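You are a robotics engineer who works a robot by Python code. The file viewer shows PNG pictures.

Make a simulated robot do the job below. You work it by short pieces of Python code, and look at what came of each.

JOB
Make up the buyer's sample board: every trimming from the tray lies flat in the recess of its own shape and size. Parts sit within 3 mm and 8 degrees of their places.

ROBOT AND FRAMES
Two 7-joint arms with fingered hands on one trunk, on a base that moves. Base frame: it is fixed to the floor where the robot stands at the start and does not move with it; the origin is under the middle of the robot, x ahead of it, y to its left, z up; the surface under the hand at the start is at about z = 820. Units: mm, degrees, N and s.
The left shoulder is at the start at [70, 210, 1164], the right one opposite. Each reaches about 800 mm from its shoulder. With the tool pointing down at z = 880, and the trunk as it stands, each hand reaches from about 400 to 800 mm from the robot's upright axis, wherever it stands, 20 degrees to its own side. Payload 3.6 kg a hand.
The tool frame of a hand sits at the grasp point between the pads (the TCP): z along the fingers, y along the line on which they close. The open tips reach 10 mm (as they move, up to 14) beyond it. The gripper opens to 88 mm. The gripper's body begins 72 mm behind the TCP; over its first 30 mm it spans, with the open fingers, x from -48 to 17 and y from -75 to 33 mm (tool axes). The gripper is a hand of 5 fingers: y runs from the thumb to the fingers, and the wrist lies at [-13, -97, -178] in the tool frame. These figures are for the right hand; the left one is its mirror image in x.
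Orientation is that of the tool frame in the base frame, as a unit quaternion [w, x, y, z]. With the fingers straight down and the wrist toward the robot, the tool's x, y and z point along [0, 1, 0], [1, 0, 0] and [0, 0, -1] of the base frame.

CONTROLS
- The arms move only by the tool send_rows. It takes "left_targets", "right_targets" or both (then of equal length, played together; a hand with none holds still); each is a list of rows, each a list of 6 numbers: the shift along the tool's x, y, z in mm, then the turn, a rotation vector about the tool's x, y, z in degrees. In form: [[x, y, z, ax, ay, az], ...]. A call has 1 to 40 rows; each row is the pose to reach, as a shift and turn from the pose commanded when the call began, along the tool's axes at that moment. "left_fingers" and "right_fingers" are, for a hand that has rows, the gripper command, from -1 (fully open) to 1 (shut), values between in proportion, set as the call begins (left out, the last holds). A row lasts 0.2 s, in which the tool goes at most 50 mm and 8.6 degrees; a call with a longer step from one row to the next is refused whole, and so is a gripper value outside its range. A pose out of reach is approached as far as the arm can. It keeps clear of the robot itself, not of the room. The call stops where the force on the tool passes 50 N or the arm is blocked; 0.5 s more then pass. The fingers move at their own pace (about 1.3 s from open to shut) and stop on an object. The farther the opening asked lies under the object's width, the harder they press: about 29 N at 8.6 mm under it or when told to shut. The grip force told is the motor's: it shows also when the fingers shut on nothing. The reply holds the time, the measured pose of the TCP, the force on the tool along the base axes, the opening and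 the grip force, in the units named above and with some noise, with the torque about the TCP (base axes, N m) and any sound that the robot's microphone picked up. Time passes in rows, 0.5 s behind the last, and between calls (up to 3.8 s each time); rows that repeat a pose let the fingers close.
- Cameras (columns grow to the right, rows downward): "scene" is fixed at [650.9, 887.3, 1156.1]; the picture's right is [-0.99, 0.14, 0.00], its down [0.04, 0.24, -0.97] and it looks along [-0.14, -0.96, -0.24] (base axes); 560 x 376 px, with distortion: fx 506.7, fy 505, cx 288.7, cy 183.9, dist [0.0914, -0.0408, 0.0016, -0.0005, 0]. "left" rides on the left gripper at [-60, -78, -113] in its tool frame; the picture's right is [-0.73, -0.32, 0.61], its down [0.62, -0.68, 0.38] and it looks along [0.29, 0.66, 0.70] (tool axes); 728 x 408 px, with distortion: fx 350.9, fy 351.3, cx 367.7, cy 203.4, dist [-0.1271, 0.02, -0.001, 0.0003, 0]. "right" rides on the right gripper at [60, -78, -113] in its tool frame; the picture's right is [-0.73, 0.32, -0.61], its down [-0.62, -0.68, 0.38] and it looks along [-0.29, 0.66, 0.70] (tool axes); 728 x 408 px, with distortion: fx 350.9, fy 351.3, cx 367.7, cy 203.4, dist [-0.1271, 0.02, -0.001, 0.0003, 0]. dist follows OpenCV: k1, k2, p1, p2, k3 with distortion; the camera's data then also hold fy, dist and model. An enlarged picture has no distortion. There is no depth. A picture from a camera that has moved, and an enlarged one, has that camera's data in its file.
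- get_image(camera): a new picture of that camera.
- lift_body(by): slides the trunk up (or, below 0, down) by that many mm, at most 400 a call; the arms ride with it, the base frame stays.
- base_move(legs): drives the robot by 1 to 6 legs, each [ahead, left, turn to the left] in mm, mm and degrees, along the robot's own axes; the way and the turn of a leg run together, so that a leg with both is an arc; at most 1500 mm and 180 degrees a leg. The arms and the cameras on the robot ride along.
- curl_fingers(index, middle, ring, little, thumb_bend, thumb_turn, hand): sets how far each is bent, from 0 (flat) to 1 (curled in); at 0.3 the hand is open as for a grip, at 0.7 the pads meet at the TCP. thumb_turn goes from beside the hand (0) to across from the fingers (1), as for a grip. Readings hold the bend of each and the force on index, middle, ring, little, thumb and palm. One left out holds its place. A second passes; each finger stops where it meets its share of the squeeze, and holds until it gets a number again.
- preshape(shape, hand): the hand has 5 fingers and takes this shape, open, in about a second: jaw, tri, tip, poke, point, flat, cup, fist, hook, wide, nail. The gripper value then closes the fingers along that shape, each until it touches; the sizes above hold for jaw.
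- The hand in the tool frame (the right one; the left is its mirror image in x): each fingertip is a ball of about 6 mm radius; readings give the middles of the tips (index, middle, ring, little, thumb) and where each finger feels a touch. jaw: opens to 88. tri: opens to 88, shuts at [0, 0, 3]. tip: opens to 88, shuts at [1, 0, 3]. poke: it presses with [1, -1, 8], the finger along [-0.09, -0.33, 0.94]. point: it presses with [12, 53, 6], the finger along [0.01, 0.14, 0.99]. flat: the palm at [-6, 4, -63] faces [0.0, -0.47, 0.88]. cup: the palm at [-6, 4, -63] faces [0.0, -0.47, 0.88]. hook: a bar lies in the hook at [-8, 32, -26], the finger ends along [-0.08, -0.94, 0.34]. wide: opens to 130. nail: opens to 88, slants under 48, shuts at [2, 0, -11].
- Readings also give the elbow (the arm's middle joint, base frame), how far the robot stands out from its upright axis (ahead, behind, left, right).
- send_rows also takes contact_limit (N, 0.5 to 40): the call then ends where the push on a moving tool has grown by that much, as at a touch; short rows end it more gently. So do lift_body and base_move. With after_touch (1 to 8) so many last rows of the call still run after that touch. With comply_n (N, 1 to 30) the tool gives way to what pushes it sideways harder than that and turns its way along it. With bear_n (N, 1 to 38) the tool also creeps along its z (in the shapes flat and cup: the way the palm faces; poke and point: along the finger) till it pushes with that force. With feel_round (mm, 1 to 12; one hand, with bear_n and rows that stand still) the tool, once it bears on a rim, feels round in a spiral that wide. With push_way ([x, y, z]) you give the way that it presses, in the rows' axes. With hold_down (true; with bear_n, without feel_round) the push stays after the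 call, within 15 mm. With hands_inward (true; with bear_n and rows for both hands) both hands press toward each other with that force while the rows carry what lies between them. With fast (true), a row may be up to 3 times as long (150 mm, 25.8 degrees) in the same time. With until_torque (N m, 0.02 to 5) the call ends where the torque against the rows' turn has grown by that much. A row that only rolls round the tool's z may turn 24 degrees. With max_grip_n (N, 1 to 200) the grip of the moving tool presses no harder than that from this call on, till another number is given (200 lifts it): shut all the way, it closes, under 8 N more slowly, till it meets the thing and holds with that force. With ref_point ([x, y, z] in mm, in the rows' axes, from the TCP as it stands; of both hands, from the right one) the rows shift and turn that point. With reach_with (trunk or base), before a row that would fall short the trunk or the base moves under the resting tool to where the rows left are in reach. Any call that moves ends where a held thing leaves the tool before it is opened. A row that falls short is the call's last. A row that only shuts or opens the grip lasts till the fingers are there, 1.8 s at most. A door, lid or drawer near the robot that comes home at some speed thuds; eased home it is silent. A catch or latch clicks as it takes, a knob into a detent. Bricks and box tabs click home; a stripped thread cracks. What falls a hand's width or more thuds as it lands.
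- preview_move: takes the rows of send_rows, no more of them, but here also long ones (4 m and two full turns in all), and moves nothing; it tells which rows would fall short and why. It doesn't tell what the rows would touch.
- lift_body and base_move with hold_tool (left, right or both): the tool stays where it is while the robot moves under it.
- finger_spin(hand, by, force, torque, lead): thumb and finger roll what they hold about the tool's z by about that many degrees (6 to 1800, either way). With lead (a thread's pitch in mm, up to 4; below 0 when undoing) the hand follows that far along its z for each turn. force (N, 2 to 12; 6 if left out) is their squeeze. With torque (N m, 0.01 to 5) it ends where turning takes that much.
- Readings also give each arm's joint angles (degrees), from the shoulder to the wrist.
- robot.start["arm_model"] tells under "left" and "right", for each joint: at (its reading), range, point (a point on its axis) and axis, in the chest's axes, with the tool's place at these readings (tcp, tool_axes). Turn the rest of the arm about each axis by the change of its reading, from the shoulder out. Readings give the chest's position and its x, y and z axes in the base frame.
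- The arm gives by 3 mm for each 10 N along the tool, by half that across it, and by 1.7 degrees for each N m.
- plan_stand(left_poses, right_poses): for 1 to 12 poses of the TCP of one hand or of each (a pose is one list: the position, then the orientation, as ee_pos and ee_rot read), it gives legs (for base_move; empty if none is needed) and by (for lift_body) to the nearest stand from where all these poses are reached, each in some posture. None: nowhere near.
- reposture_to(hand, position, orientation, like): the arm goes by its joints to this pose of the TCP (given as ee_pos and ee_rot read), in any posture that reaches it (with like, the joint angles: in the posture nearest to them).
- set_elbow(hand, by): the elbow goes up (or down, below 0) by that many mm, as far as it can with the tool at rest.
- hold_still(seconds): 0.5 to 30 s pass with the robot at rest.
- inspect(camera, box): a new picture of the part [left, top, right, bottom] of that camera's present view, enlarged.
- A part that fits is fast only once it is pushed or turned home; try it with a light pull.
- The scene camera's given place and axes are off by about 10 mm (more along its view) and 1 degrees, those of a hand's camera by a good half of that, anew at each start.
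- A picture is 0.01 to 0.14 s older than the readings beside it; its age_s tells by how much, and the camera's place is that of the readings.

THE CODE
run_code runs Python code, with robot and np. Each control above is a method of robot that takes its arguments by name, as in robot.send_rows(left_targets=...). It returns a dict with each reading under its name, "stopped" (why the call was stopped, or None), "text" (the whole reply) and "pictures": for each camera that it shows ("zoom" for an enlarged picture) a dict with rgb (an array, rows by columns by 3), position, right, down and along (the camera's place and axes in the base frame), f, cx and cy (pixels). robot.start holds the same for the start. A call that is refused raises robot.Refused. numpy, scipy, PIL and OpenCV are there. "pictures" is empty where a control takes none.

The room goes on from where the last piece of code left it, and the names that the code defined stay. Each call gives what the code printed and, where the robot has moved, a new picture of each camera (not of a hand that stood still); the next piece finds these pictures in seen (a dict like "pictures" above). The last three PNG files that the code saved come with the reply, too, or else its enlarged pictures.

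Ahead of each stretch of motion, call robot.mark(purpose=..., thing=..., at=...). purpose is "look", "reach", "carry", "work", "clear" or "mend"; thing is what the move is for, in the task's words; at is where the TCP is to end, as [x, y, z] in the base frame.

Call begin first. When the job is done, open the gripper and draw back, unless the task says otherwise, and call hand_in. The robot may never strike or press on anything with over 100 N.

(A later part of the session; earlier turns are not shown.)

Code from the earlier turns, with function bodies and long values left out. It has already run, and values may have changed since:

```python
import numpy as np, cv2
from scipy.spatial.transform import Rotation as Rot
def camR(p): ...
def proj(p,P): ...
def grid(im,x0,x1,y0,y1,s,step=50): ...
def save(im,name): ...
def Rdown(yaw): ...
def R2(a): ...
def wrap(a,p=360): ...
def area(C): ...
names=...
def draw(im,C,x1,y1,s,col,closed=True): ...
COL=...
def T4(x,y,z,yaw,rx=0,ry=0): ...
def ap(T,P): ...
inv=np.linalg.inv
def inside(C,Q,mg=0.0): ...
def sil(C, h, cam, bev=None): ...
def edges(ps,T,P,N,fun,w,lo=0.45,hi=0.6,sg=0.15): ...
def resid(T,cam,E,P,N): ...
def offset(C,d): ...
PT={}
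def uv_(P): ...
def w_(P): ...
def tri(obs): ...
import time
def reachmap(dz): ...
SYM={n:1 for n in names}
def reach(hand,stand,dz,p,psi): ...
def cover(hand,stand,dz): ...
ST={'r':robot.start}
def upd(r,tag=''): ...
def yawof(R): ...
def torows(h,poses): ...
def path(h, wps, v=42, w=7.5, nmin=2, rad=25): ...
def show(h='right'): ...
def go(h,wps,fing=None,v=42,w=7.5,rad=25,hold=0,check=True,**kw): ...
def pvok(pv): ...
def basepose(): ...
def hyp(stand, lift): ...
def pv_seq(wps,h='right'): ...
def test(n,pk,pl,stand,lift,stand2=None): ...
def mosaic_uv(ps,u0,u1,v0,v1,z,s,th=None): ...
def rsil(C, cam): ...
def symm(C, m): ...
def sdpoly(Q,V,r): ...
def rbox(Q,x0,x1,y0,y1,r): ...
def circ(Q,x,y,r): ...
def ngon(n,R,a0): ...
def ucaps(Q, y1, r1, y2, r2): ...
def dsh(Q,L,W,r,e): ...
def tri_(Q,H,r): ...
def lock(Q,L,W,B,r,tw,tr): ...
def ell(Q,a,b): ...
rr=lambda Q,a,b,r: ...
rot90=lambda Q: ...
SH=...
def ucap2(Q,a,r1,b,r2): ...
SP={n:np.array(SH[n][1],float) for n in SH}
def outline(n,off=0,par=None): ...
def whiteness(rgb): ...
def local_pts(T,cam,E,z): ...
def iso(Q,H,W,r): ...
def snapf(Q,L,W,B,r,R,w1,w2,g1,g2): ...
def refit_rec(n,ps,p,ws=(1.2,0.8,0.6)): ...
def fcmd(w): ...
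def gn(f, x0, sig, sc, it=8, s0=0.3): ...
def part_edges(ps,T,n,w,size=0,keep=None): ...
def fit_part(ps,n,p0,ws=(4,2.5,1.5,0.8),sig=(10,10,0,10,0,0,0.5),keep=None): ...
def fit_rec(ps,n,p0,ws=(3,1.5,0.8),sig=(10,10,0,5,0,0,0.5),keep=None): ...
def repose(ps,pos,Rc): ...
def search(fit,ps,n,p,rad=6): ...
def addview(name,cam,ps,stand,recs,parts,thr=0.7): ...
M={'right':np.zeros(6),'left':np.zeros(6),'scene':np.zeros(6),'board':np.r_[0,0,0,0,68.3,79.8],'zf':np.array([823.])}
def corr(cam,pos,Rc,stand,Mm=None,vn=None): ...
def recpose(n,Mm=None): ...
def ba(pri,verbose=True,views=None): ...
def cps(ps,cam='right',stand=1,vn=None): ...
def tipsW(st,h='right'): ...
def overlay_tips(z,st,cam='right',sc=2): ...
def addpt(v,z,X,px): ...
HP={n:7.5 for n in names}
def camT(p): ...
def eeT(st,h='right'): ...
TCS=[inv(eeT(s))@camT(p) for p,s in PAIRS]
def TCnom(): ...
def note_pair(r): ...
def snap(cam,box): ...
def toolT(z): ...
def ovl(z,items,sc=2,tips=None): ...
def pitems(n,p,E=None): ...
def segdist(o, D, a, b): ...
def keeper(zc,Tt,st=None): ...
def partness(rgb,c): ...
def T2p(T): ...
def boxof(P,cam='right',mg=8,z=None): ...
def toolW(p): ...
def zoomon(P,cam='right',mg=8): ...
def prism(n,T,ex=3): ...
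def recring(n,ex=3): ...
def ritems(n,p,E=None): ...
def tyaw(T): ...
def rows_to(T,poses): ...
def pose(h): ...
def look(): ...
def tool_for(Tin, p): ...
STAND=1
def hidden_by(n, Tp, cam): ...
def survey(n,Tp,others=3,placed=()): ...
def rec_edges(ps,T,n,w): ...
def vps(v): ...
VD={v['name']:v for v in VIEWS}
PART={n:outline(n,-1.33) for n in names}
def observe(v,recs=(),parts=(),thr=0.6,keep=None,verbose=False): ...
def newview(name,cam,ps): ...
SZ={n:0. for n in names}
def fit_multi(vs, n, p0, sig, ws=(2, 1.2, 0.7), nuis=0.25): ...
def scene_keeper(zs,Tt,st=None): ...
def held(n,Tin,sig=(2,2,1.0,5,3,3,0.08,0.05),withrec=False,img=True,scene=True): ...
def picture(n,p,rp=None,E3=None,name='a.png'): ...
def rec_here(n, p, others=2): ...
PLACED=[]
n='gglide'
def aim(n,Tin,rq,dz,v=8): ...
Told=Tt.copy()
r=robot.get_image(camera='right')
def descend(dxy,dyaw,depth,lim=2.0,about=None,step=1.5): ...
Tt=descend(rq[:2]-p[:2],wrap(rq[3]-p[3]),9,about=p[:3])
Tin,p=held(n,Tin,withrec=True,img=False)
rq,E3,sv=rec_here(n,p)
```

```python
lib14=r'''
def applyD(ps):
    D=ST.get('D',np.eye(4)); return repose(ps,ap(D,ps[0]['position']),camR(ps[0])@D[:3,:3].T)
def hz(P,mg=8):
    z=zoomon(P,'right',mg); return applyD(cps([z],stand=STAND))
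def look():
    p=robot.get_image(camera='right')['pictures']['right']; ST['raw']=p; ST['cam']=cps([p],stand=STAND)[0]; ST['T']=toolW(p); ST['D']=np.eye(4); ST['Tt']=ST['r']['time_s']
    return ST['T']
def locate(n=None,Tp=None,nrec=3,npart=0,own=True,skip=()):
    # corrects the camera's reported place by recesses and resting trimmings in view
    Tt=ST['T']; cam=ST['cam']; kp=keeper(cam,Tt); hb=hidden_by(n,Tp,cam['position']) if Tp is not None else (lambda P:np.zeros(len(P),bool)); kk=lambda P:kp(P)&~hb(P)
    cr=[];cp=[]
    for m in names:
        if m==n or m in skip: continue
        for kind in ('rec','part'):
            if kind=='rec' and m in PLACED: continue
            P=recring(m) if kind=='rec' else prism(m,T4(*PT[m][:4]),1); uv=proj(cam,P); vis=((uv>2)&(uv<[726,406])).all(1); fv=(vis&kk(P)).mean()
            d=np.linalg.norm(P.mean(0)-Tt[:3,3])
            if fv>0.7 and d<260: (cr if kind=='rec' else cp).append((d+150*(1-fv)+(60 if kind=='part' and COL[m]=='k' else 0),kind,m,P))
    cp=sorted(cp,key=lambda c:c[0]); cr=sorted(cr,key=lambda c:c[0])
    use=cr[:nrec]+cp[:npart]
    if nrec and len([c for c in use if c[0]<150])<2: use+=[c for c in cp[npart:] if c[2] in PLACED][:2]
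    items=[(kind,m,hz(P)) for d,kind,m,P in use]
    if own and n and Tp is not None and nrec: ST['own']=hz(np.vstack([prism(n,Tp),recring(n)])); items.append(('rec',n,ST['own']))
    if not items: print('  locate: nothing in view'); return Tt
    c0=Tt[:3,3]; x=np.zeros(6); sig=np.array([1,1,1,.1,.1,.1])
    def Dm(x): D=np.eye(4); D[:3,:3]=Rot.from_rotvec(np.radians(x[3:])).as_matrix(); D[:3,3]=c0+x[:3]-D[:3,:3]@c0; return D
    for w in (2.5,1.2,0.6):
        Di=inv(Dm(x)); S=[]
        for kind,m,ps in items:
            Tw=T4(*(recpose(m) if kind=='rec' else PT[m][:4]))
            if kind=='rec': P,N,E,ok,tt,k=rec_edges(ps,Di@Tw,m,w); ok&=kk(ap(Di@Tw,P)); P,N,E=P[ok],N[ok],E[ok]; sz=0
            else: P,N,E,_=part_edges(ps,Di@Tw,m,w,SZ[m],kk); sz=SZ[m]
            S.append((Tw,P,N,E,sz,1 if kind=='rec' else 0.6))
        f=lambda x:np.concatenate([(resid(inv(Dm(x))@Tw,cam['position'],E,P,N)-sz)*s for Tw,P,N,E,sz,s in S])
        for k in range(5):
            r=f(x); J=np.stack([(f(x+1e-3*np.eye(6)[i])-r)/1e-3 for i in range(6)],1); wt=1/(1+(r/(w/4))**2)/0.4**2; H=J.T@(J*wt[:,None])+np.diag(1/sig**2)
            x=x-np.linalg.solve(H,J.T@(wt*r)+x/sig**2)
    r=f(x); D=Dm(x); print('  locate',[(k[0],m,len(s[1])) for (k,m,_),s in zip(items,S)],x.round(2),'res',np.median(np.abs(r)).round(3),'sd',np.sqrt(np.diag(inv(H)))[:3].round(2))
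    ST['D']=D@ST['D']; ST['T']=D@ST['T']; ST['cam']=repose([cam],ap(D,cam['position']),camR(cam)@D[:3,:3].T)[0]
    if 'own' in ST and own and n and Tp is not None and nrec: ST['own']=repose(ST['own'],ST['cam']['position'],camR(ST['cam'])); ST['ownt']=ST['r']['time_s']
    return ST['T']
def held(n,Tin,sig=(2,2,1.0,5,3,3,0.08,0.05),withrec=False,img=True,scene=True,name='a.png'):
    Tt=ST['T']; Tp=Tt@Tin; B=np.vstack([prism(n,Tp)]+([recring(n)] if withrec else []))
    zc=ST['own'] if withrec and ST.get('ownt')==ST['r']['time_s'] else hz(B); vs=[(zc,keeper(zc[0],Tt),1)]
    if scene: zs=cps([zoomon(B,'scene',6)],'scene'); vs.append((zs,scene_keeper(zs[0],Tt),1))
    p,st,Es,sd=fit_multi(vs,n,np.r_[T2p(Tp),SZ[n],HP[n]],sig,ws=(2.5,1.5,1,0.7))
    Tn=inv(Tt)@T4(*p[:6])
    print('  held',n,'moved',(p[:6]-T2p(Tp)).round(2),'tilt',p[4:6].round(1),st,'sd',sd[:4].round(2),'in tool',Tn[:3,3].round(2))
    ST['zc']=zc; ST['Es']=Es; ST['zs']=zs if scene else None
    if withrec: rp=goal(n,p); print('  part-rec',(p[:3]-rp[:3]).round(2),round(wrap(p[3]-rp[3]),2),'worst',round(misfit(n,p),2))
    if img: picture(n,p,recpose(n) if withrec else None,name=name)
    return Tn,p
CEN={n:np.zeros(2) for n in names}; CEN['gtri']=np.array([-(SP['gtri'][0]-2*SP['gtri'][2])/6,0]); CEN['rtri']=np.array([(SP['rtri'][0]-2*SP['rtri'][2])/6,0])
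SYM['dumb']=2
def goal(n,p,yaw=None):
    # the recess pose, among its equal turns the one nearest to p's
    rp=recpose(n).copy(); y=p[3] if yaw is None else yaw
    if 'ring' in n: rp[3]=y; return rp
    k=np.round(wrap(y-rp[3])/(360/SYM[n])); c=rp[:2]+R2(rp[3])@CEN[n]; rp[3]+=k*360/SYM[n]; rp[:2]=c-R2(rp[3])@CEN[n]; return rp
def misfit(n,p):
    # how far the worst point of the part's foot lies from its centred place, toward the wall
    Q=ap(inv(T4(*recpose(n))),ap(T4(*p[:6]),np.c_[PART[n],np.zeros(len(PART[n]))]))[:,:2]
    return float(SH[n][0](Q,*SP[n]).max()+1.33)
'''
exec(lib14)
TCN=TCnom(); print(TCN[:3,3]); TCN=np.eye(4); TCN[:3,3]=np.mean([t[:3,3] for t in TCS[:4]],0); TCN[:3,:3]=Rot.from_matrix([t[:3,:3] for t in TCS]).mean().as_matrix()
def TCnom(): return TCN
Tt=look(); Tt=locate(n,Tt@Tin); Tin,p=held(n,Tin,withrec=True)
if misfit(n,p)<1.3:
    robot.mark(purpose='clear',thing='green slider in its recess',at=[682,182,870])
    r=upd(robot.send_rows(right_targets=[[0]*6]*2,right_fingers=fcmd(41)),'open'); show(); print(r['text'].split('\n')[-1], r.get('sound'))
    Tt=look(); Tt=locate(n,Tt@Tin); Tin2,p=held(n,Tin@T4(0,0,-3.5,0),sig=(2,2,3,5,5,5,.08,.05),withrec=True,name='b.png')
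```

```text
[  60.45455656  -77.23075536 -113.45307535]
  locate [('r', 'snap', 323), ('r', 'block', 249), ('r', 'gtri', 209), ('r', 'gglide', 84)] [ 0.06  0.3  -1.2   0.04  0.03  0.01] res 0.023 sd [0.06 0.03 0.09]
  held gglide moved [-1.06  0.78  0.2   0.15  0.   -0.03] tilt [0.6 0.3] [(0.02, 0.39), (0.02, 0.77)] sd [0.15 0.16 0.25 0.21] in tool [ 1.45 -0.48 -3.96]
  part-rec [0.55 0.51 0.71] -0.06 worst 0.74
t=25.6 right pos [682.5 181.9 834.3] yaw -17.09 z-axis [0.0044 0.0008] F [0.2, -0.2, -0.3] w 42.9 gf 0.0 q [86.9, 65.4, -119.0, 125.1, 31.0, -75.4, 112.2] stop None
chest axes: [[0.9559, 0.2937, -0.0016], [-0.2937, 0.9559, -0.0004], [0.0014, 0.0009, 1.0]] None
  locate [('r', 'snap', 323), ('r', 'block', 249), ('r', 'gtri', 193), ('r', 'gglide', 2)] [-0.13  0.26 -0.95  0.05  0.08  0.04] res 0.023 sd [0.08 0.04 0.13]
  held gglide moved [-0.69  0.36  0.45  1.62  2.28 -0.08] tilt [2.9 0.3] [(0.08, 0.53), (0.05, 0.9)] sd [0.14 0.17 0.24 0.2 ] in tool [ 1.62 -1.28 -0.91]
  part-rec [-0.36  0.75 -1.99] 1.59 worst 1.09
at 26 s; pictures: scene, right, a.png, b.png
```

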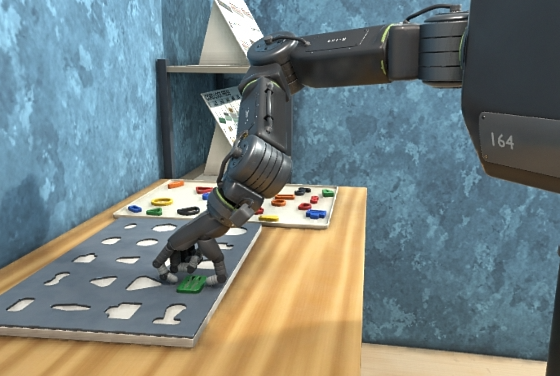

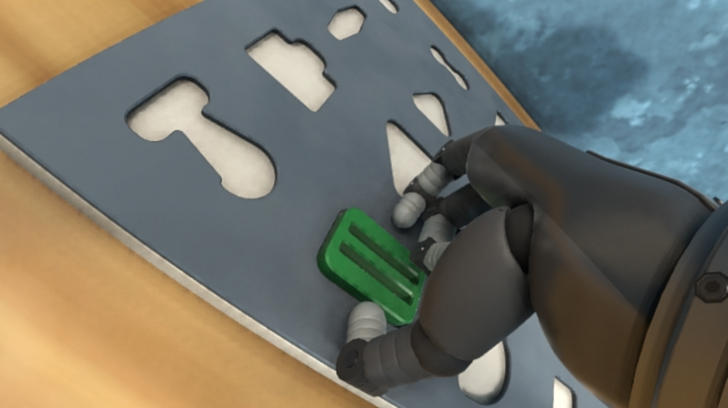

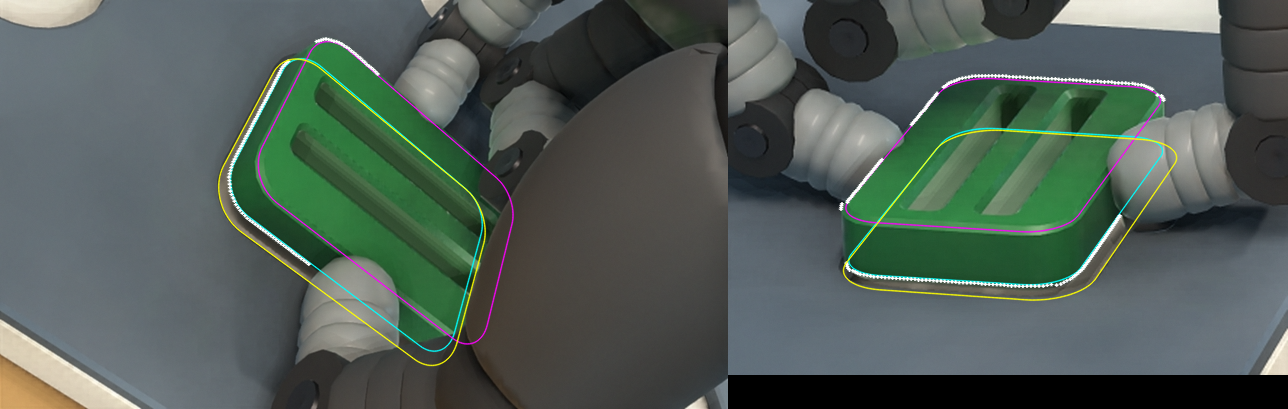

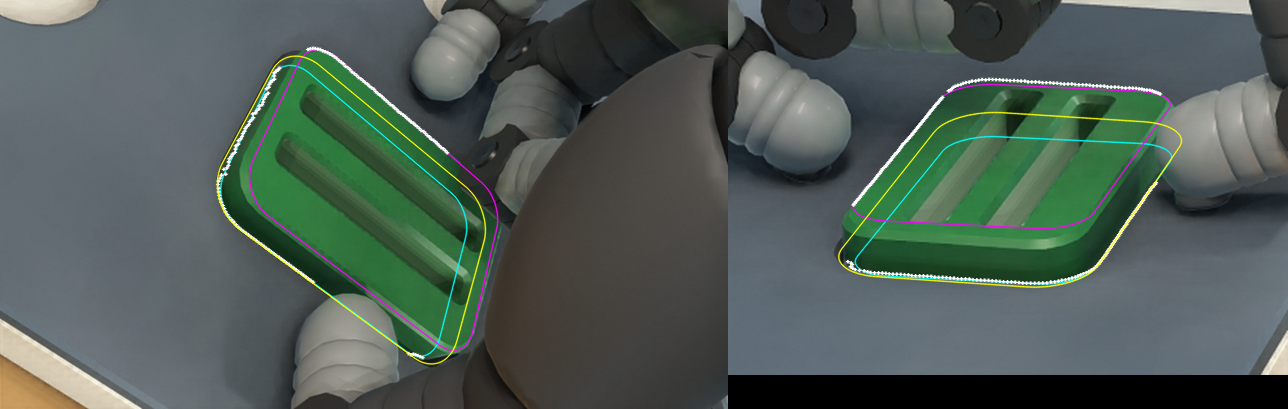

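```python
def seated(n,p,img='b.png',hand=True):
    rp=goal(n,p); p0=np.r_[p[:2],rp[2]-3.3,p[3],0,0]; Tp=T4(*p0); Tt=ST['T']; B=np.vstack([prism(n,Tp),recring(n)])
    zt=rp[2]+0.8; vs=[]
    zc=ST['own'] if ST.get('ownt')==ST['r']['time_s'] else hz(B); k1=keeper(zc[0],Tt); vs.append((zc,lambda P:k1(P)&(P[:,2]>zt),1))
    zs=cps([zoomon(B,'scene',6)],'scene'); k2=scene_keeper(zs[0],Tt); vs.append((zs,lambda P:k2(P)&(P[:,2]>zt),1))
    q,st,Es,sd=fit_multi(vs,n,np.r_[p0,SZ[n],HP[n]],(1.5,1.5,2,3,4,4,.05,.02),ws=(3,1.5,1,0.7),nuis=0.15)
    rp=goal(n,q); print('  SEATED?',n,'part-rec',(q[:3]-rp[:3]).round(2),round(wrap(q[3]-rp[3]),2),'tilt',q[4:6].round(1),st,'sd',sd[:6].round(2))
    ST['zc']=zc; ST['zs']=zs; ST['Es']=Es
    if img: picture(n,q,recpose(n),name=img)
    return q
q=seated(n,p)
save(cv2.resize(ST['zs'][0]['rgb'],None,fx=2,fy=2,interpolation=cv2.INTER_CUBIC),'c.png')
```

```text
SEATED? gglide part-rec [ 0.14  0.4  -2.95] -0.45 tilt [0.1 0.1] [(0.04, 0.23), (0.02, 0.49)] sd [0.23 0.33 0.31 0.53 0.65 0.43]
at 26 s; pictures: b.png, c.png
```

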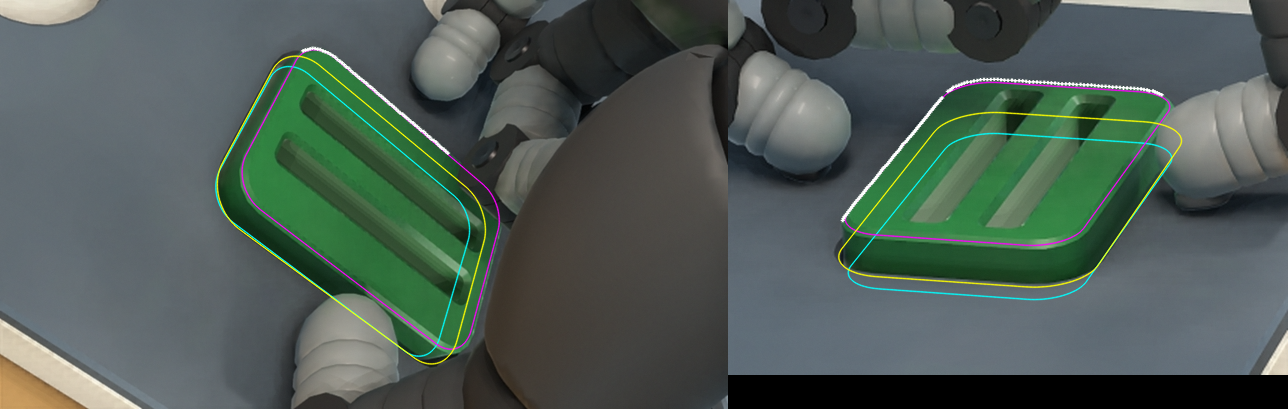

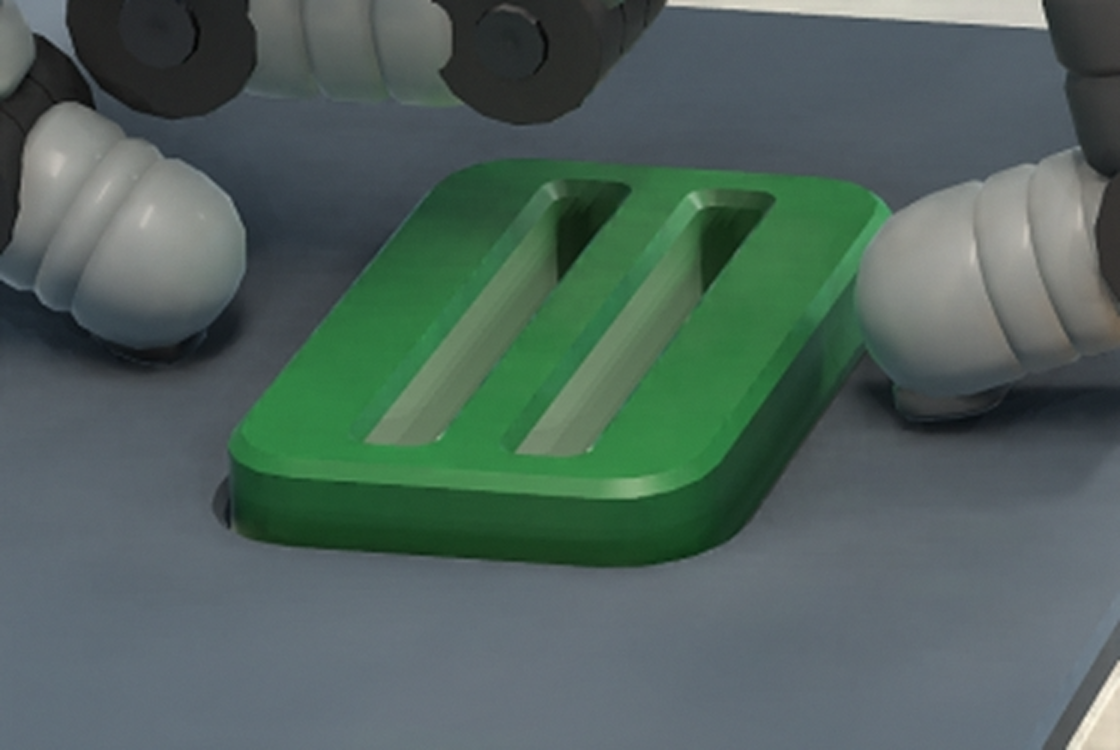

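```python
PLACED.append('gglide'); PT['gglide'][:4]=q[:4]; M['zf'][0]=824.0
for m in names:
    if m not in PLACED: PT[m][2]=824.0
TH=-17.46
im=mosaic_uv(vps(VD['R0']),400,900,-290,80,830,2.5)
for m in names:
    if m not in PLACED: draw(im,uv_(ap(T4(*PT[m][:4]),np.c_[PART[m],np.zeros(len(PART[m]))])),900,80,2.5,(255,255,255))
save(grid(im,400,900,-290,80,2.5,25),'a.png')
# rim top: near left corner in the right and scene pictures
S=vps(VD['S0']); zs=cps([robot.inspect(camera='scene',box=[295,178,345,232])['pictures']['zoom']],'scene')[0]
it=[]
for z,c in ((824,(0,255,255)),(828,(255,0,0)),(832,(255,0,255))):
    R0p=vps(VD['R0'])[0]; L=w_(np.array([[421.5,-250,830],[421.5,40,830]])); L=R0p['position']+(L-R0p['position'])*((z-R0p['position'][2])/(830-R0p['position'][2])); it.append((L,c,'l'))
save(ovl(zs,it),'b.png')
```

```text
at 26 s; pictures: a.png, b.png
```

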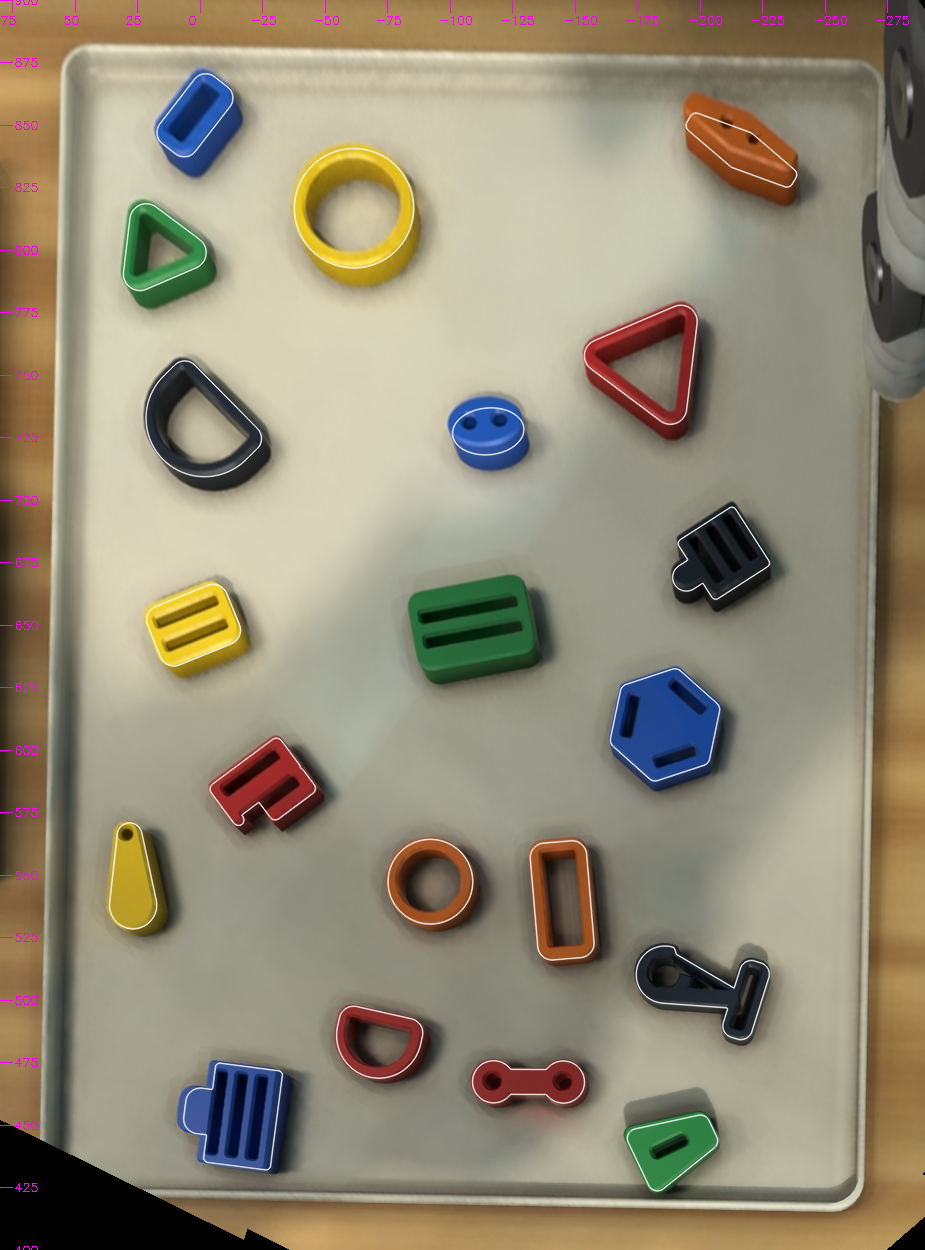

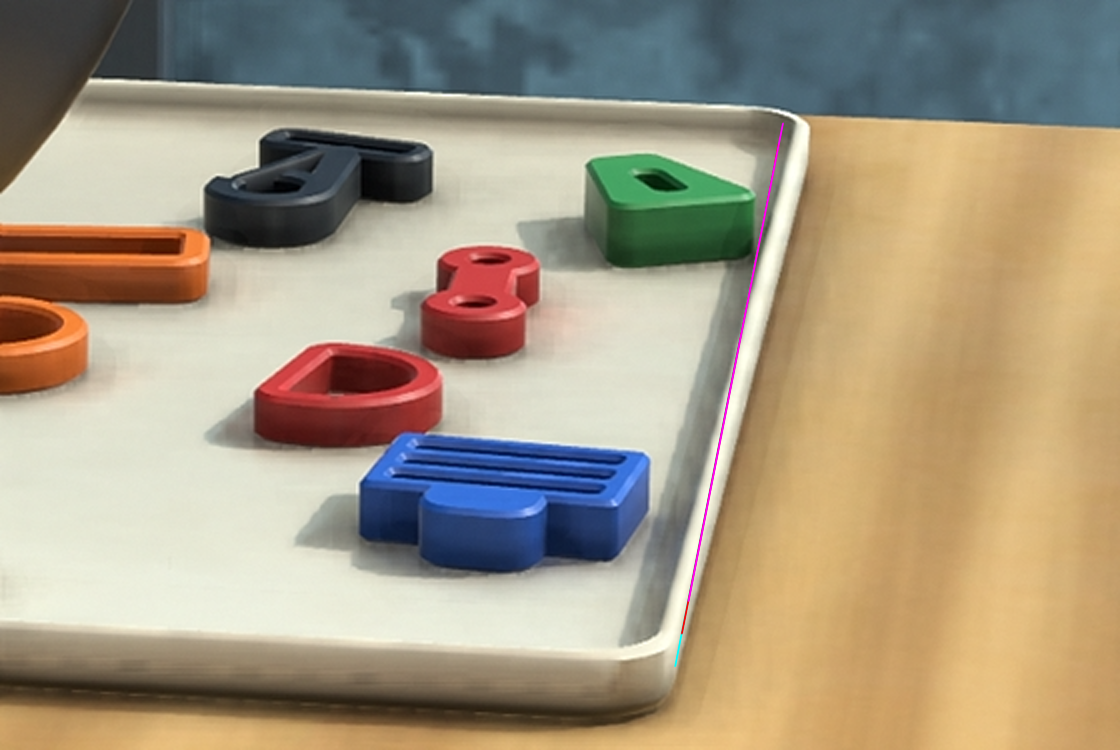

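```python
lib15=r'''
def sdpart(n,Q): return SH[n][0](Q,*SP[n])+1.33-0.1
def spheres(open_w,shape='nail'):
    # x,y (tool), height of the centre over the surface, radius
    t=open_w/2+5.8
    if shape=='nail':
        L=[(t,6.7,6.2),(t+7.5,9,6.2),(t+15,11.2,6.3),(t+20,21,6.7),(-t,6.7,6.6),(-t-7,9,6.8),(-t-14,11.5,7),(-t-20,13.6,7.2),(-t-18,25,7.5)]
        S=[(1,y,h,r) for y,h,r in L]+[(1+dx,t+15,11.2,5.5) for dx in(-3,3)]+[(1+dx,-t-20,13.6,6.5) for dx in (-3,3)]+[(-8,y,21,6.3) for y in (3,15,28)]
    else: S=[(1,s*(t+o),h,r) for s in(1,-1) for o,h,r in((0,6.3,6.6),(1.5,13,7),(3,21,8))]
    return np.array(S)
def clearance(n,c,yaw,open_w,where,poses,shape='nail'):
    S=spheres(open_w,shape); W=c+S[:,:2]@Rdown(yaw)[:2,:2].T; out=[]
    for m,(p,top) in poses.items():
        if m==n or np.linalg.norm(p[:2]-c)>120: continue
        sd=sdpart(m,(W-p[:2])@R2(p[3])); out.append(((np.hypot(np.maximum(sd,0),np.maximum(S[:,2]-top,0))-S[:,3]).min(),m))
    if where=='tray':
        L=(uv_(W)-[649.7,-105.5])@R2(-1.3); sd=np.minimum(226-np.abs(L[:,0]),160-np.abs(L[:,1]))
        sd=np.where(sd<-3.5,-3.5-sd,np.maximum(sd,0)); out.append(((np.hypot(sd,np.maximum(S[:,2]-6,0))-S[:,3]).min(),'rim'))
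    return min(out) if out else (99,'')
def width(n,c,g):
    e=np.array([np.cos(np.radians(g)),np.sin(np.radians(g))]); t=np.arange(-40,40,0.05); d=sdpart(n,np.array(c)+t[:,None]*e)-6.0
    i=np.where(d<0)[0]; return t[i[-1]]-t[i[0]]-12,np.array(c)+e*(t[i[-1]]+t[i[0]])/2
GC={n:np.zeros(2) for n in names}
GC.update(gtri=CEN['gtri'],rtri=CEN['rtri'],pull=np.array([0,-4.]),trap=np.array([-1.5,0]),redD=np.array([-2.5,0]),klock=np.array([0,0.]),ghook=np.array([0,0.]))
def grasp(n,g,c=None):
    w,cc=width(n,GC[n] if c is None else c,g); return w,cc
def tray_poses(rem): return {m:(PT[m],HP[m]) for m in rem}
def board_poses(pl): return {m:(PT[m] if m in PLACED else recpose(m),HP[m]-3) for m in pl}
'''
exec(lib15)
rem=[m for m in names if m not in PLACED]
CAND=dict(yglide=[0,90,270],oloop=[0,90],oring=[0,30,330],oval=[0],gtri=[0,60,300],dumb=[0],ghook=[0,90],blackD=[90],pull=[0],trap=[0,90],block=[0,270],klock=[90],bloop=[0,90],redD=[270,90],toggle=[270],hex=[0,60,300],rtri=[0,60,300],yring=[0,330],snap=[90,270])
for n,gs in CAND.items():
    for g in gs:
        w,cc=grasp(n,g); p=PT[n]; rp=recpose(n); ss=''
        for shp in ('nail','tip'):
            a=clearance(n,p[:2]+R2(p[3])@cc,p[3]+g,w+9,'tray',tray_poses(rem),shp); b=clearance(n,rp[:2]+R2(rp[3])@cc,rp[3]+g,w+8,'board',board_poses(names),shp)
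            ss+=f' | {shp} tray {a[0]:5.1f} {a[1]:7s} board {b[0]:5.1f} {b[1]:7s}'
        print(f'{n:7s} g{g:4d} w {w:4.1f} pick {wrap(p[3]+g-TH):5.0f}',ss)
```

```text
yglide  g   0 w 25.3 pick    22  | nail tray   8.3 ghook   board   5.1 ghook   | tip tray  25.5 ghook   board  20.8 ghook  
yglide  g  90 w 34.2 pick   112  | nail tray   7.8 rim     board   6.0 oloop   | tip tray  19.8 rim     board  22.2 oloop  
yglide  g 270 w 34.2 pick   -68  | nail tray   3.7 rim     board   7.8 pull    | tip tray  19.0 rim     board  22.2 oloop  
oloop   g   0 w 22.7 pick   -85  | nail tray  -2.0 oring   board   2.6 yring   | tip tray   7.9 oring   board  16.0 yring  
oloop   g  90 w 47.0 pick     5  | nail tray   5.3 dumb    board   9.6 yglide  | tip tray  21.3 snap    board  22.2 yglide 
oring   g   0 w 34.0 pick    17  | nail tray  12.4 redD    board   5.4 yglide  | tip tray  24.2 redD    board  20.7 redD   
oring   g  30 w 34.0 pick    47  | nail tray   3.6 oloop   board  10.8 yglide  | tip tray  15.6 oloop   board  24.5 yglide 
oring   g 330 w 34.0 pick   -13  | nail tray   2.9 redD    board  12.3 yglide  | tip tray  19.9 redD    board  23.9 redD   
oval    g   0 w 18.9 pick     5  | nail tray  29.5 rtri    board   5.3 hex     | tip tray  35.6 rtri    board  21.2 hex    
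gtri    g   0 w 32.0 pick    23  | nail tray   1.0 blackD  board   2.2 rtri    | tip tray  14.0 bloop   board  13.7 rtri   
gtri    g  60 w 32.1 pick    83  | nail tray  -1.3 rim     board  20.2 trap    | tip tray   4.7 rim     board  21.8 rtri   
gtri    g 300 w 32.1 pick   -37  | nail tray   1.5 rim     board  22.0 rtri    | tip tray  10.0 rim     board  23.8 rtri   
dumb    g   0 w 10.1 pick    -0  | nail tray   4.4 rim     board  12.2 gtri    | tip tray  21.2 rim     board  29.6 gtri   
ghook   g   0 w 35.1 pick   -53  | nail tray   2.1 pull    board   8.3 yglide  | tip tray  17.5 pull    board  20.8 yglide 
ghook   g  90 w 27.1 pick    37  | nail tray  14.5 yglide  board   8.4 yring   | tip tray  27.4 yglide  board  25.2 yring  
blackD  g  90 w 35.7 pick   -45  | nail tray   9.6 rim     board   8.9 gglide  | tip tray  23.0 rim     board  21.6 gglide 
pull    g   0 w 16.9 pick   -87  | nail tray  -1.8 rim     board   4.7 blackD  | tip tray   4.4 rim     board  19.8 blackD 
trap    g   0 w 33.1 pick   -65  | nail tray  -1.1 rim     board   7.5 klock   | tip tray   2.0 rim     board  20.1 klock  
trap    g  90 w 22.1 pick    25  | nail tray  -5.9 rim     board  16.7 oring   | tip tray  -6.3 rim     board  34.4 oring  
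block   g   0 w 37.1 pick    83  | nail tray  14.0 rim     board  -4.1 toggle  | tip tray  17.6 rim     board   7.1 toggle 
block   g 270 w 40.1 pick    -7  | nail tray  -5.9 rim     board  10.3 rtri    | tip tray  -6.3 rim     board  21.9 rtri   
klock   g  90 w 37.0 pick   -57  | nail tray  16.5 hex     board   9.4 dumb    | tip tray  23.2 hex     board  21.9 dumb   
bloop   g   0 w 18.1 pick    52  | nail tray   0.2 rim     board  -0.8 toggle  | tip tray   7.0 rim     board  16.3 toggle 
bloop   g  90 w 34.1 pick   142  | nail tray  -3.8 rim     board   6.9 dumb    | tip tray  -3.7 rim     board  23.3 dumb   
redD    g 270 w 34.0 pick    77  | nail tray  -2.6 dumb    board   9.6 klock   | tip tray   6.5 dumb    board  27.0 klock  
redD    g  90 w 34.0 pick  -103  | nail tray  -2.0 dumb    board  12.7 oval    | tip tray   7.1 dumb    board  27.1 klock  
toggle  g 270 w 16.0 pick   -30  | nail tray   0.1 rim     board  24.4 gtri    | tip tray  10.0 rim     board  37.8 gtri   
hex     g   0 w 40.6 pick    18  | nail tray  14.9 klock   board   4.2 oloop   | tip tray  22.6 klock   board  19.4 oloop  
hex     g  60 w 40.6 pick    78  | nail tray  22.8 rim     board  21.6 oring   | tip tray  40.1 rim     board  31.0 oring  
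hex     g 300 w 40.6 pick   -42  | nail tray   3.8 oloop   board  18.9 oring   | tip tray  19.0 klock   board  31.0 oring  
rtri    g   0 w 43.3 pick    23  | nail tray   4.3 klock   board   1.2 gglide  | tip tray  21.8 klock   board  13.7 gtri   
rtri    g  60 w 43.3 pick    83  | nail tray  16.8 oval    board  18.1 pull    | tip tray  22.5 oval    board  24.5 block  
rtri    g 300 w 43.3 pick   -37  | nail tray  14.2 oval    board  12.5 block   | tip tray  25.8 oval    board  26.7 gtri   
yring   g   0 w 47.9 pick    17  | nail tray   8.2 rim     board   4.1 oloop   | tip tray  20.4 rim     board  16.0 oloop  
yring   g 330 w 47.9 pick   -13  | nail tray   6.4 rim     board   8.9 oloop   | tip tray  18.8 rim     board  19.9 oloop  
snap    g  90 w 51.6 pick  -107  | nail tray  -4.4 oloop   board   1.2 gglide  | tip tray   2.0 oloop   board  13.3 gglide 
snap    g 270 w 51.6 pick    73  | nail tray  -3.8 oloop   board   1.7 gglide  | tip tray   2.3 oloop   board  13.3 gglide
at 26 s; pictures: none, as the robot has not moved
```

```python
lib16=r'''
LABEL=dict(bloop='small blue loop',dumb='red link',klock='small black ladder lock',redD='small red D-ring',oval='blue oval button',toggle='orange toggle',gtri='small green triangle',trap='green cord end',oring='small orange ring',hex='blue hexagon',block='large blue ladder lock',rtri='large red triangle',pull='yellow zip pull',yglide='small yellow slider',oloop='large orange loop',snap='black snap hook',gglide='large green slider',blackD='large black D-ring',ghook='red G-hook',yring='large yellow ring')
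J={}
SHAPE='nail'
def tipz(): return -4.7 if SHAPE=='nail' else 9.3   # tool z of the lowest point of the pinch
def mid():
    tp=np.array(ST['r']['right_fingertips']); return (tp[0]+tp[4])/2
def pick_pose(n,g,cc,dz,m=None):
    p=PT[n]; yaw=wrap(p[3]+g); m=np.array([0.8,0,0]) if m is None else np.r_[m[:2],0]
    return np.r_[p[:2]+R2(p[3])@cc,M['zf'][0]+dz+tipz()]-Rdown(yaw)@m,yaw
def via(pos,yaw,up=38):
    T=ST['T']; p0=T[:3,3]; y0=tyaw(T); zt=838+up+tipz(); d=pos-p0; L=np.linalg.norm(d[:2]); u=min(0.2,12/max(L,1))
    return [(np.r_[p0[:2]+u*d[:2],max(zt,p0[2])],y0+u*(yaw-y0)),(np.r_[pos[:2]-u*d[:2],zt],yaw-u*(yaw-y0)),(pos,yaw)]
def reach(n,g,extra=9,c=None,dz=16,wps=None):
    w,cc=grasp(n,g,c); J.clear(); J.update(n=n,g=g,w=w,cc=cc,open=w+extra)
    pos,yaw=pick_pose(n,g,cc,dz)
    rp=recpose(n); rem=[m for m in names if m not in PLACED]
    print('room',clearance(n,PT[n][:2]+R2(PT[n][3])@cc,yaw,w+extra,'tray',tray_poses(rem),SHAPE),clearance(n,rp[:2]+R2(rp[3])@cc,rp[3]+g,w+8,'board',board_poses(PLACED),SHAPE))
    robot.mark(purpose='reach',thing=LABEL[n]+' on the tray',at=(pos-[0,0,dz]).round().tolist())
    f=fcmd(J['open']) if J['open']>ST['r']['right_grip_width']+2 else None
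    go('right',via(pos,yaw) if wps is None else wps(pos,yaw),fing=f,rad=30,hold=1); J['set']=f is not None
    return sight()
def sight():
    n=J['n']; Tt=look(); Tt=locate(None,None,nrec=0,npart=3)
    zc=hz(prism(n,T4(*PT[n][:4]))); q,e,fr,(P,N,E)=fit_part(zc,n,np.r_[PT[n][:4],0,0,SZ[n]],ws=(2,1,0.7),sig=(1,1,0,2,0,0,0.1),keep=keeper(zc[0],Tt))
    print('  part seen',(q[:4]-PT[n][:4]).round(2),round(e,2),round(fr,2)); save(ovl(zc[0],pitems(n,q,E),1),'a.png')
    if fr>0.25: PT[n][:4]=q[:4]
    pos,yaw=pick_pose(n,J['g'],J['cc'],0); print('  to go',(pos-Tt[:3,3]).round(2),round(wrap(yaw-tyaw(Tt)),2)); return pos,yaw
def lower(pos,yaw,over=3.5,lim=2.5,fing=None,step=3.0,**kw):
    Tt=ST['T']; p0=Tt[:3,3]; y0=tyaw(Tt); yaw=y0+wrap(yaw-y0); zs=[]; z=p0[2]
    while z>pos[2]-over: z-=step if z>pos[2]+4 else 1.5; zs.append(z)
    tilt=Rot.from_matrix(Tt[:3,:3]@Rdown(y0).T).as_rotvec(); poses=[]
    for k,z in enumerate(zs):
        u=min(1,(k+1)/2); poses.append((np.r_[p0[:2]+u*(pos[:2]-p0[:2]),z],Rot.from_rotvec(tilt).as_matrix()@Rdown(y0+u*(yaw-y0))))
    a={} if fing is None else dict(right_fingers=fing)
    r=upd(robot.send_rows(right_targets=rows_to(Tt,poses),contact_limit=lim,**a,**kw),'lower'); T2=look()
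    print(f"  lower t={r['time_s']} stop={str(r['stopped'])[:18]}/{len(zs)} moved {(T2[:3,3]-p0).round(2)} asked {(pos-p0).round(2)} F {r['right_contact_force']} ff {r['right_finger forces']} w {r['right_grip_width']} tips {np.array(r['right_fingertips'])[[0,4]].tolist()}")
    return T2
def down():
    n=J['n']; pos,yaw=pick_pose(n,J['g'],J['cc'],0)
    lower(pos,yaw,fing=None if J['set'] or abs(ST['r']['right_grip_width']-J['open'])<2 else fcmd(J['open']))
    Tt=locate(None,None,nrec=0,npart=3); g=ap(inv(Tt),np.r_[PT[n][:2]+R2(PT[n][3])@J['cc'],M['zf'][0]])
    print('  grasp point in tool',g.round(2),'tips mid',mid().round(1)); return g
def close(force=5,img='b.png'):
    n=J['n']; rp=recpose(n); robot.mark(purpose='carry',thing=LABEL[n]+' to its recess',at=[round(rp[0]),round(rp[1]),round(rp[2]+tipz())])
    r=upd(robot.send_rows(right_targets=[[0]*6]*3,right_fingers=1,max_grip_n=force,bear_n=2),'close')
    print(f"  close t={r['time_s']} w {r['right_grip_width']} gf {r['right_grip_force']} ff {r['right_finger forces']} tips {np.array(r['right_fingertips'])[[0,4]].tolist()} touch {r.get('right_touch')}")
    look(); Tt=locate(n,T4(*PT[n][:4]),nrec=0,npart=3)
    J['Tin'],p=held(n,inv(Tt)@T4(*PT[n][:4]),sig=(2,2,0.4,6,1.5,1.5,.08,.05),name=img); return p
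def place_pose(dz,yaw_part=None):
    n=J['n']; p=T2p(ST['T']@J['Tin']); rp=goal(n,p,J.get('yaw',recpose(n)[3]) if yaw_part is None else yaw_part)
    return tool_for(J['Tin'],np.r_[rp[:2],rp[2]+dz,rp[3]])
def carry(k=0,dz=8,wps=None):
    n=J['n']; J['yaw']=recpose(n)[3]+k; pos,yaw=place_pose(dz)
    r=go('right',via(pos,yaw) if wps is None else wps(pos,yaw),rad=30,hold=1)
    return measure()
def measure(name='a.png',**kw):
    n=J['n']; Tt=look(); Tt=locate(n,Tt@J['Tin']); J['Tin'],p=held(n,J['Tin'],withrec=True,name=name,**kw); J['p']=p; J['yaw']=p[3]; return p
def seat(name='b.png'):
    pos,yaw=place_pose(0); lower(pos,yaw,over=4.5,lim=2.2,step=2); return measure(name)
def release(extra=8,name='c.png'):
    n=J['n']; robot.mark(purpose='clear',thing=LABEL[n]+' in its recess',at=ST['T'][:3,3].round().tolist())
    r=upd(robot.send_rows(right_targets=[[0]*6],right_fingers=fcmd(J['w']+extra)),'open'); print(f"  open t={r['time_s']} w {r['right_grip_width']} F {r['right_contact_force']}",[l for l in r['text'].split('\n') if 'sound' in l or 'heard' in l])
    Tt=look(); locate(n,T4(*J['p'][:6])); q=seated(n,J['p'],name); PT[n][:4]=q[:4]; J['q']=q
    ok=q[2]-recpose(n)[2]<-2.3 and np.hypot(*q[4:6])<2.5
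    if ok: PLACED.append(n)
    print('  ->','seated' if ok else 'CHECK',len(PLACED)); return ok
'''
exec(lib16)
look(); reach('yglide',0); g=down(); 
if abs(g[1]-mid()[1])<3 and abs(g[0]-mid()[0])<3: close()
```

```text
room (np.float64(8.300953878540405), 'ghook') (99, '')
t=29.5 right pos [ 617.  -193.3  830.8] yaw 4.62 z-axis [ 0.0001 -0.0028] F [0.2, 0.9, -0.3] w 42.9 gf 0.1 q [87.8, 115.8, -118.2, 91.5, 107.9, -24.5, -26.1] stop None
  locate [('p', 'yglide', 188)] [ 0.53 -0.62 -1.49  0.    0.01 -0.  ] res 0.026 sd [0.26 0.16 0.32]
  part seen [-0.01 -0.    0.    0.01] 0.05 0.87
  to go [  2.55  -0.75 -11.17] 0.14
  lower t=31.7 stop=stopped in row 7 (/7 moved [  4.98   0.71 -10.6 ] asked [  2.55  -0.75 -11.17] F [0.2, -0.7, 1.9] ff [2.3, 0.0, 0.1, 0.0, 0.0, 0.0] w 35.4 tips [[1.0, 23.6, -10.6], [1.6, -23.8, -12.6]]
  locate: nothing in view
  grasp point in tool [-0.47 -2.53 -4.14] tips mid [  1.3  -0.1 -11.6]
  close t=33.5 w 21.5 gf 4.6 ff [6.6, 0.1, 0.0, 0.1, 5.9, 0.1] tips [[1.9, 16.3, -11.5], [1.5, -18.7, -11.0]] touch [[1.9, 11.9, -8.9], None, None, None, [2.3, -14.3, -11.8]]
  locate: nothing in view
  held yglide moved [ 1.26  0.86  1.01  0.36 -0.53  0.24] tilt [-0.5  0.2] [(0.03, 0.36), (0.06, 0.63)] sd [0.15 0.11 0.2  0.49] in tool [ 0.38 -1.02 -5.32]
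at 34 s; pictures: scene, right, a.png, b.png
```

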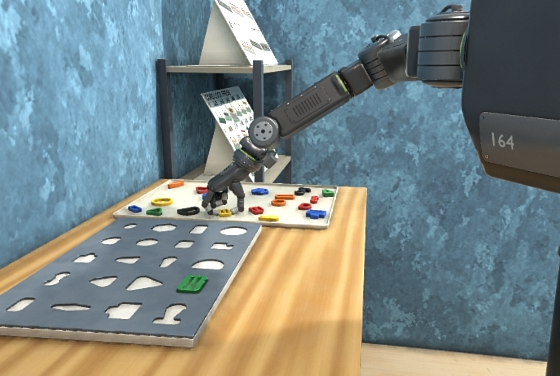

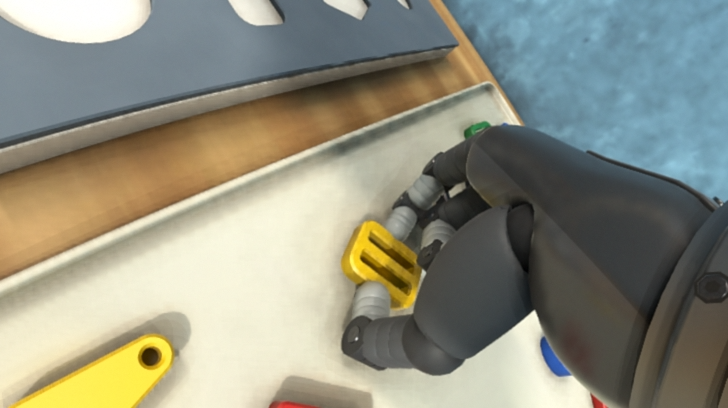

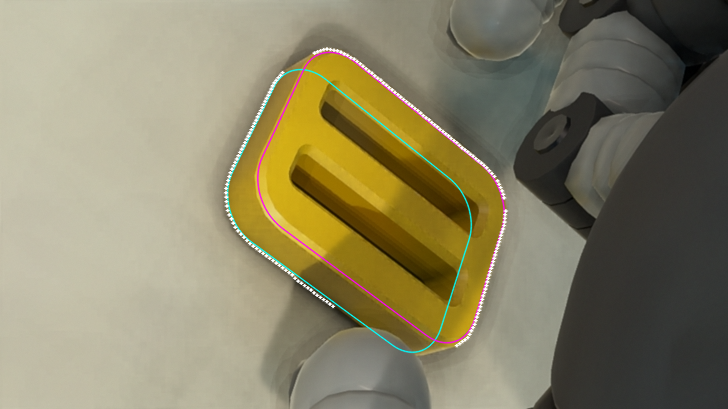

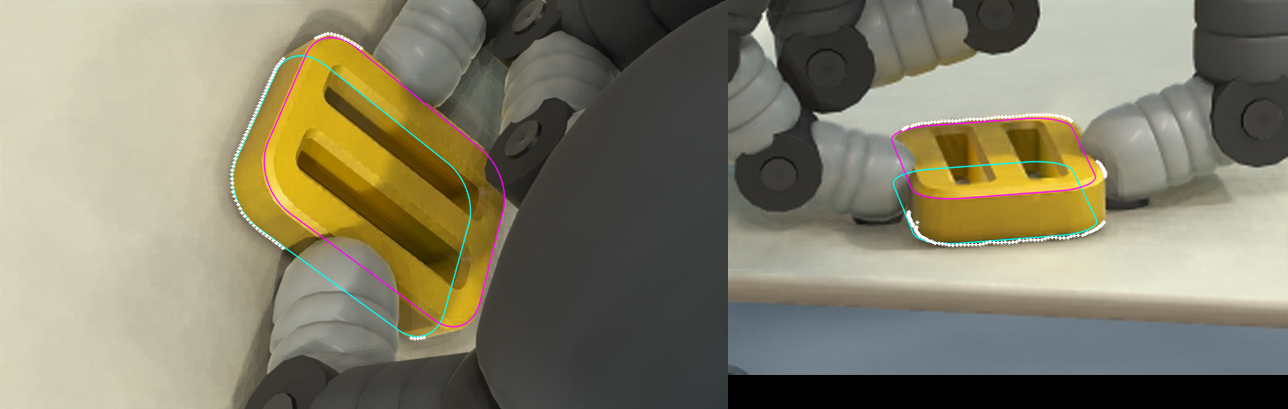

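```python
def cmd():
    key='right fingertips at the last pose, as now bent (base frame)'
    tp=np.array(ST['r']['right_fingertips'])
    def q(row): return np.array(robot.preview_move(right_targets=[row])[key],float)
    a=q([0]*6); bx=q([3500,0,0,0,0,0]); by=q([0,3500,0,0,0,0])
    ex=(bx-a).mean(0)/3500; ey=(by-a).mean(0)/3500; R=np.c_[ex,ey,np.cross(ex,ey)]; u,_,vt=np.linalg.svd(R); R=u@vt
    pos=np.mean([(a-tp@R.T).mean(0),(bx-tp@R.T).mean(0)-3500*R[:,0],(by-tp@R.T).mean(0)-3500*R[:,1]],0)
    T=np.eye(4); T[:3,:3]=R; T[:3,3]=pos; return T
t0=time.time(); C=cmd(); print(time.time()-t0,C[:3,3].round(2),tyaw(C),C[:2,2].round(4))
print(ST['T'][:3,3].round(2),tyaw(ST['T']),ST['T'][:2,2].round(4)); show()
```

```text
Traceback (most recent call last):
  File "code50", line 10, in <module>
    t0=time.time(); C=cmd(); print(time.time()-t0,C[:3,3].round(2),tyaw(C),C[:2,2].round(4))
                      ~~~^^
  File "code50", line 6, in cmd
    a=q([0]*6); bx=q([3500,0,0,0,0,0]); by=q([0,3500,0,0,0,0])
                   ~^^^^^^^^^^^^^^^^^^
  File "code50", line 5, in q
    def q(row): return np.array(robot.preview_move(right_targets=[row])[key],float)
                                ~~~~~~~~~~~~~~~~~~^^^^^^^^^^^^^^^^^^^^^
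Refused: 3500 is not a number from -1500 to 1500
at 34 s; pictures: scene
```

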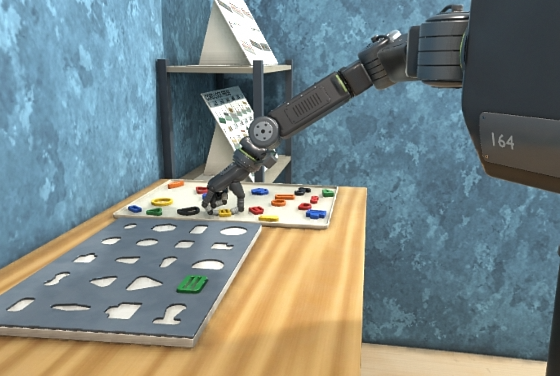

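```python
def cmd(L=600):
    key='right fingertips at the last pose, as now bent (base frame)'
    tp=np.array(ST['r']['right_fingertips'])
    def q(row): return np.array(robot.preview_move(right_targets=[row])[key],float)
    a=q([0]*6); bx=q([L,0,0,0,0,0]); bz=q([0,0,-L,0,0,0])
    ex=(bx-a).mean(0)/L; ez=-(bz-a).mean(0)/L; R=np.c_[ex,np.cross(ez,ex),ez]; u,_,vt=np.linalg.svd(R); R=u@vt
    pos=np.mean([(a-tp@R.T).mean(0),(bx-tp@R.T).mean(0)-L*R[:,0],(bz-tp@R.T).mean(0)+L*R[:,2]],0)
    T=np.eye(4); T[:3,:3]=R; T[:3,3]=pos; return T
for L in (600,900):
    t0=time.time(); C=cmd(L); print(time.time()-t0,C[:3,3].round(2),tyaw(C),C[:2,2].round(4))
print(ST['T'][:3,3].round(2),tyaw(ST['T']),ST['T'][:2,2].round(4)); show()
```

```text
1.0669806003570557 [ 621.9  -192.29  818.27] 4.608192710488343 [ 0.0006 -0.0006]
2.6211140155792236 [ 621.92 -192.44  818.14] 4.614589632313431 [ 0.0009 -0.0011]
[ 623.06 -192.    819.7 ] 4.687268786613136 [ 0.0003 -0.0016]
t=33.5 right pos [ 623.1 -192.   819.7] yaw 4.69 z-axis [ 0.0003 -0.0016] F [-0.4, -0.4, 1.2] w 21.5 gf 4.6 q [89.5, 114.1, -121.4, 89.6, 109.5, -22.9, -27.5] stop None
at 34 s; pictures: scene
```

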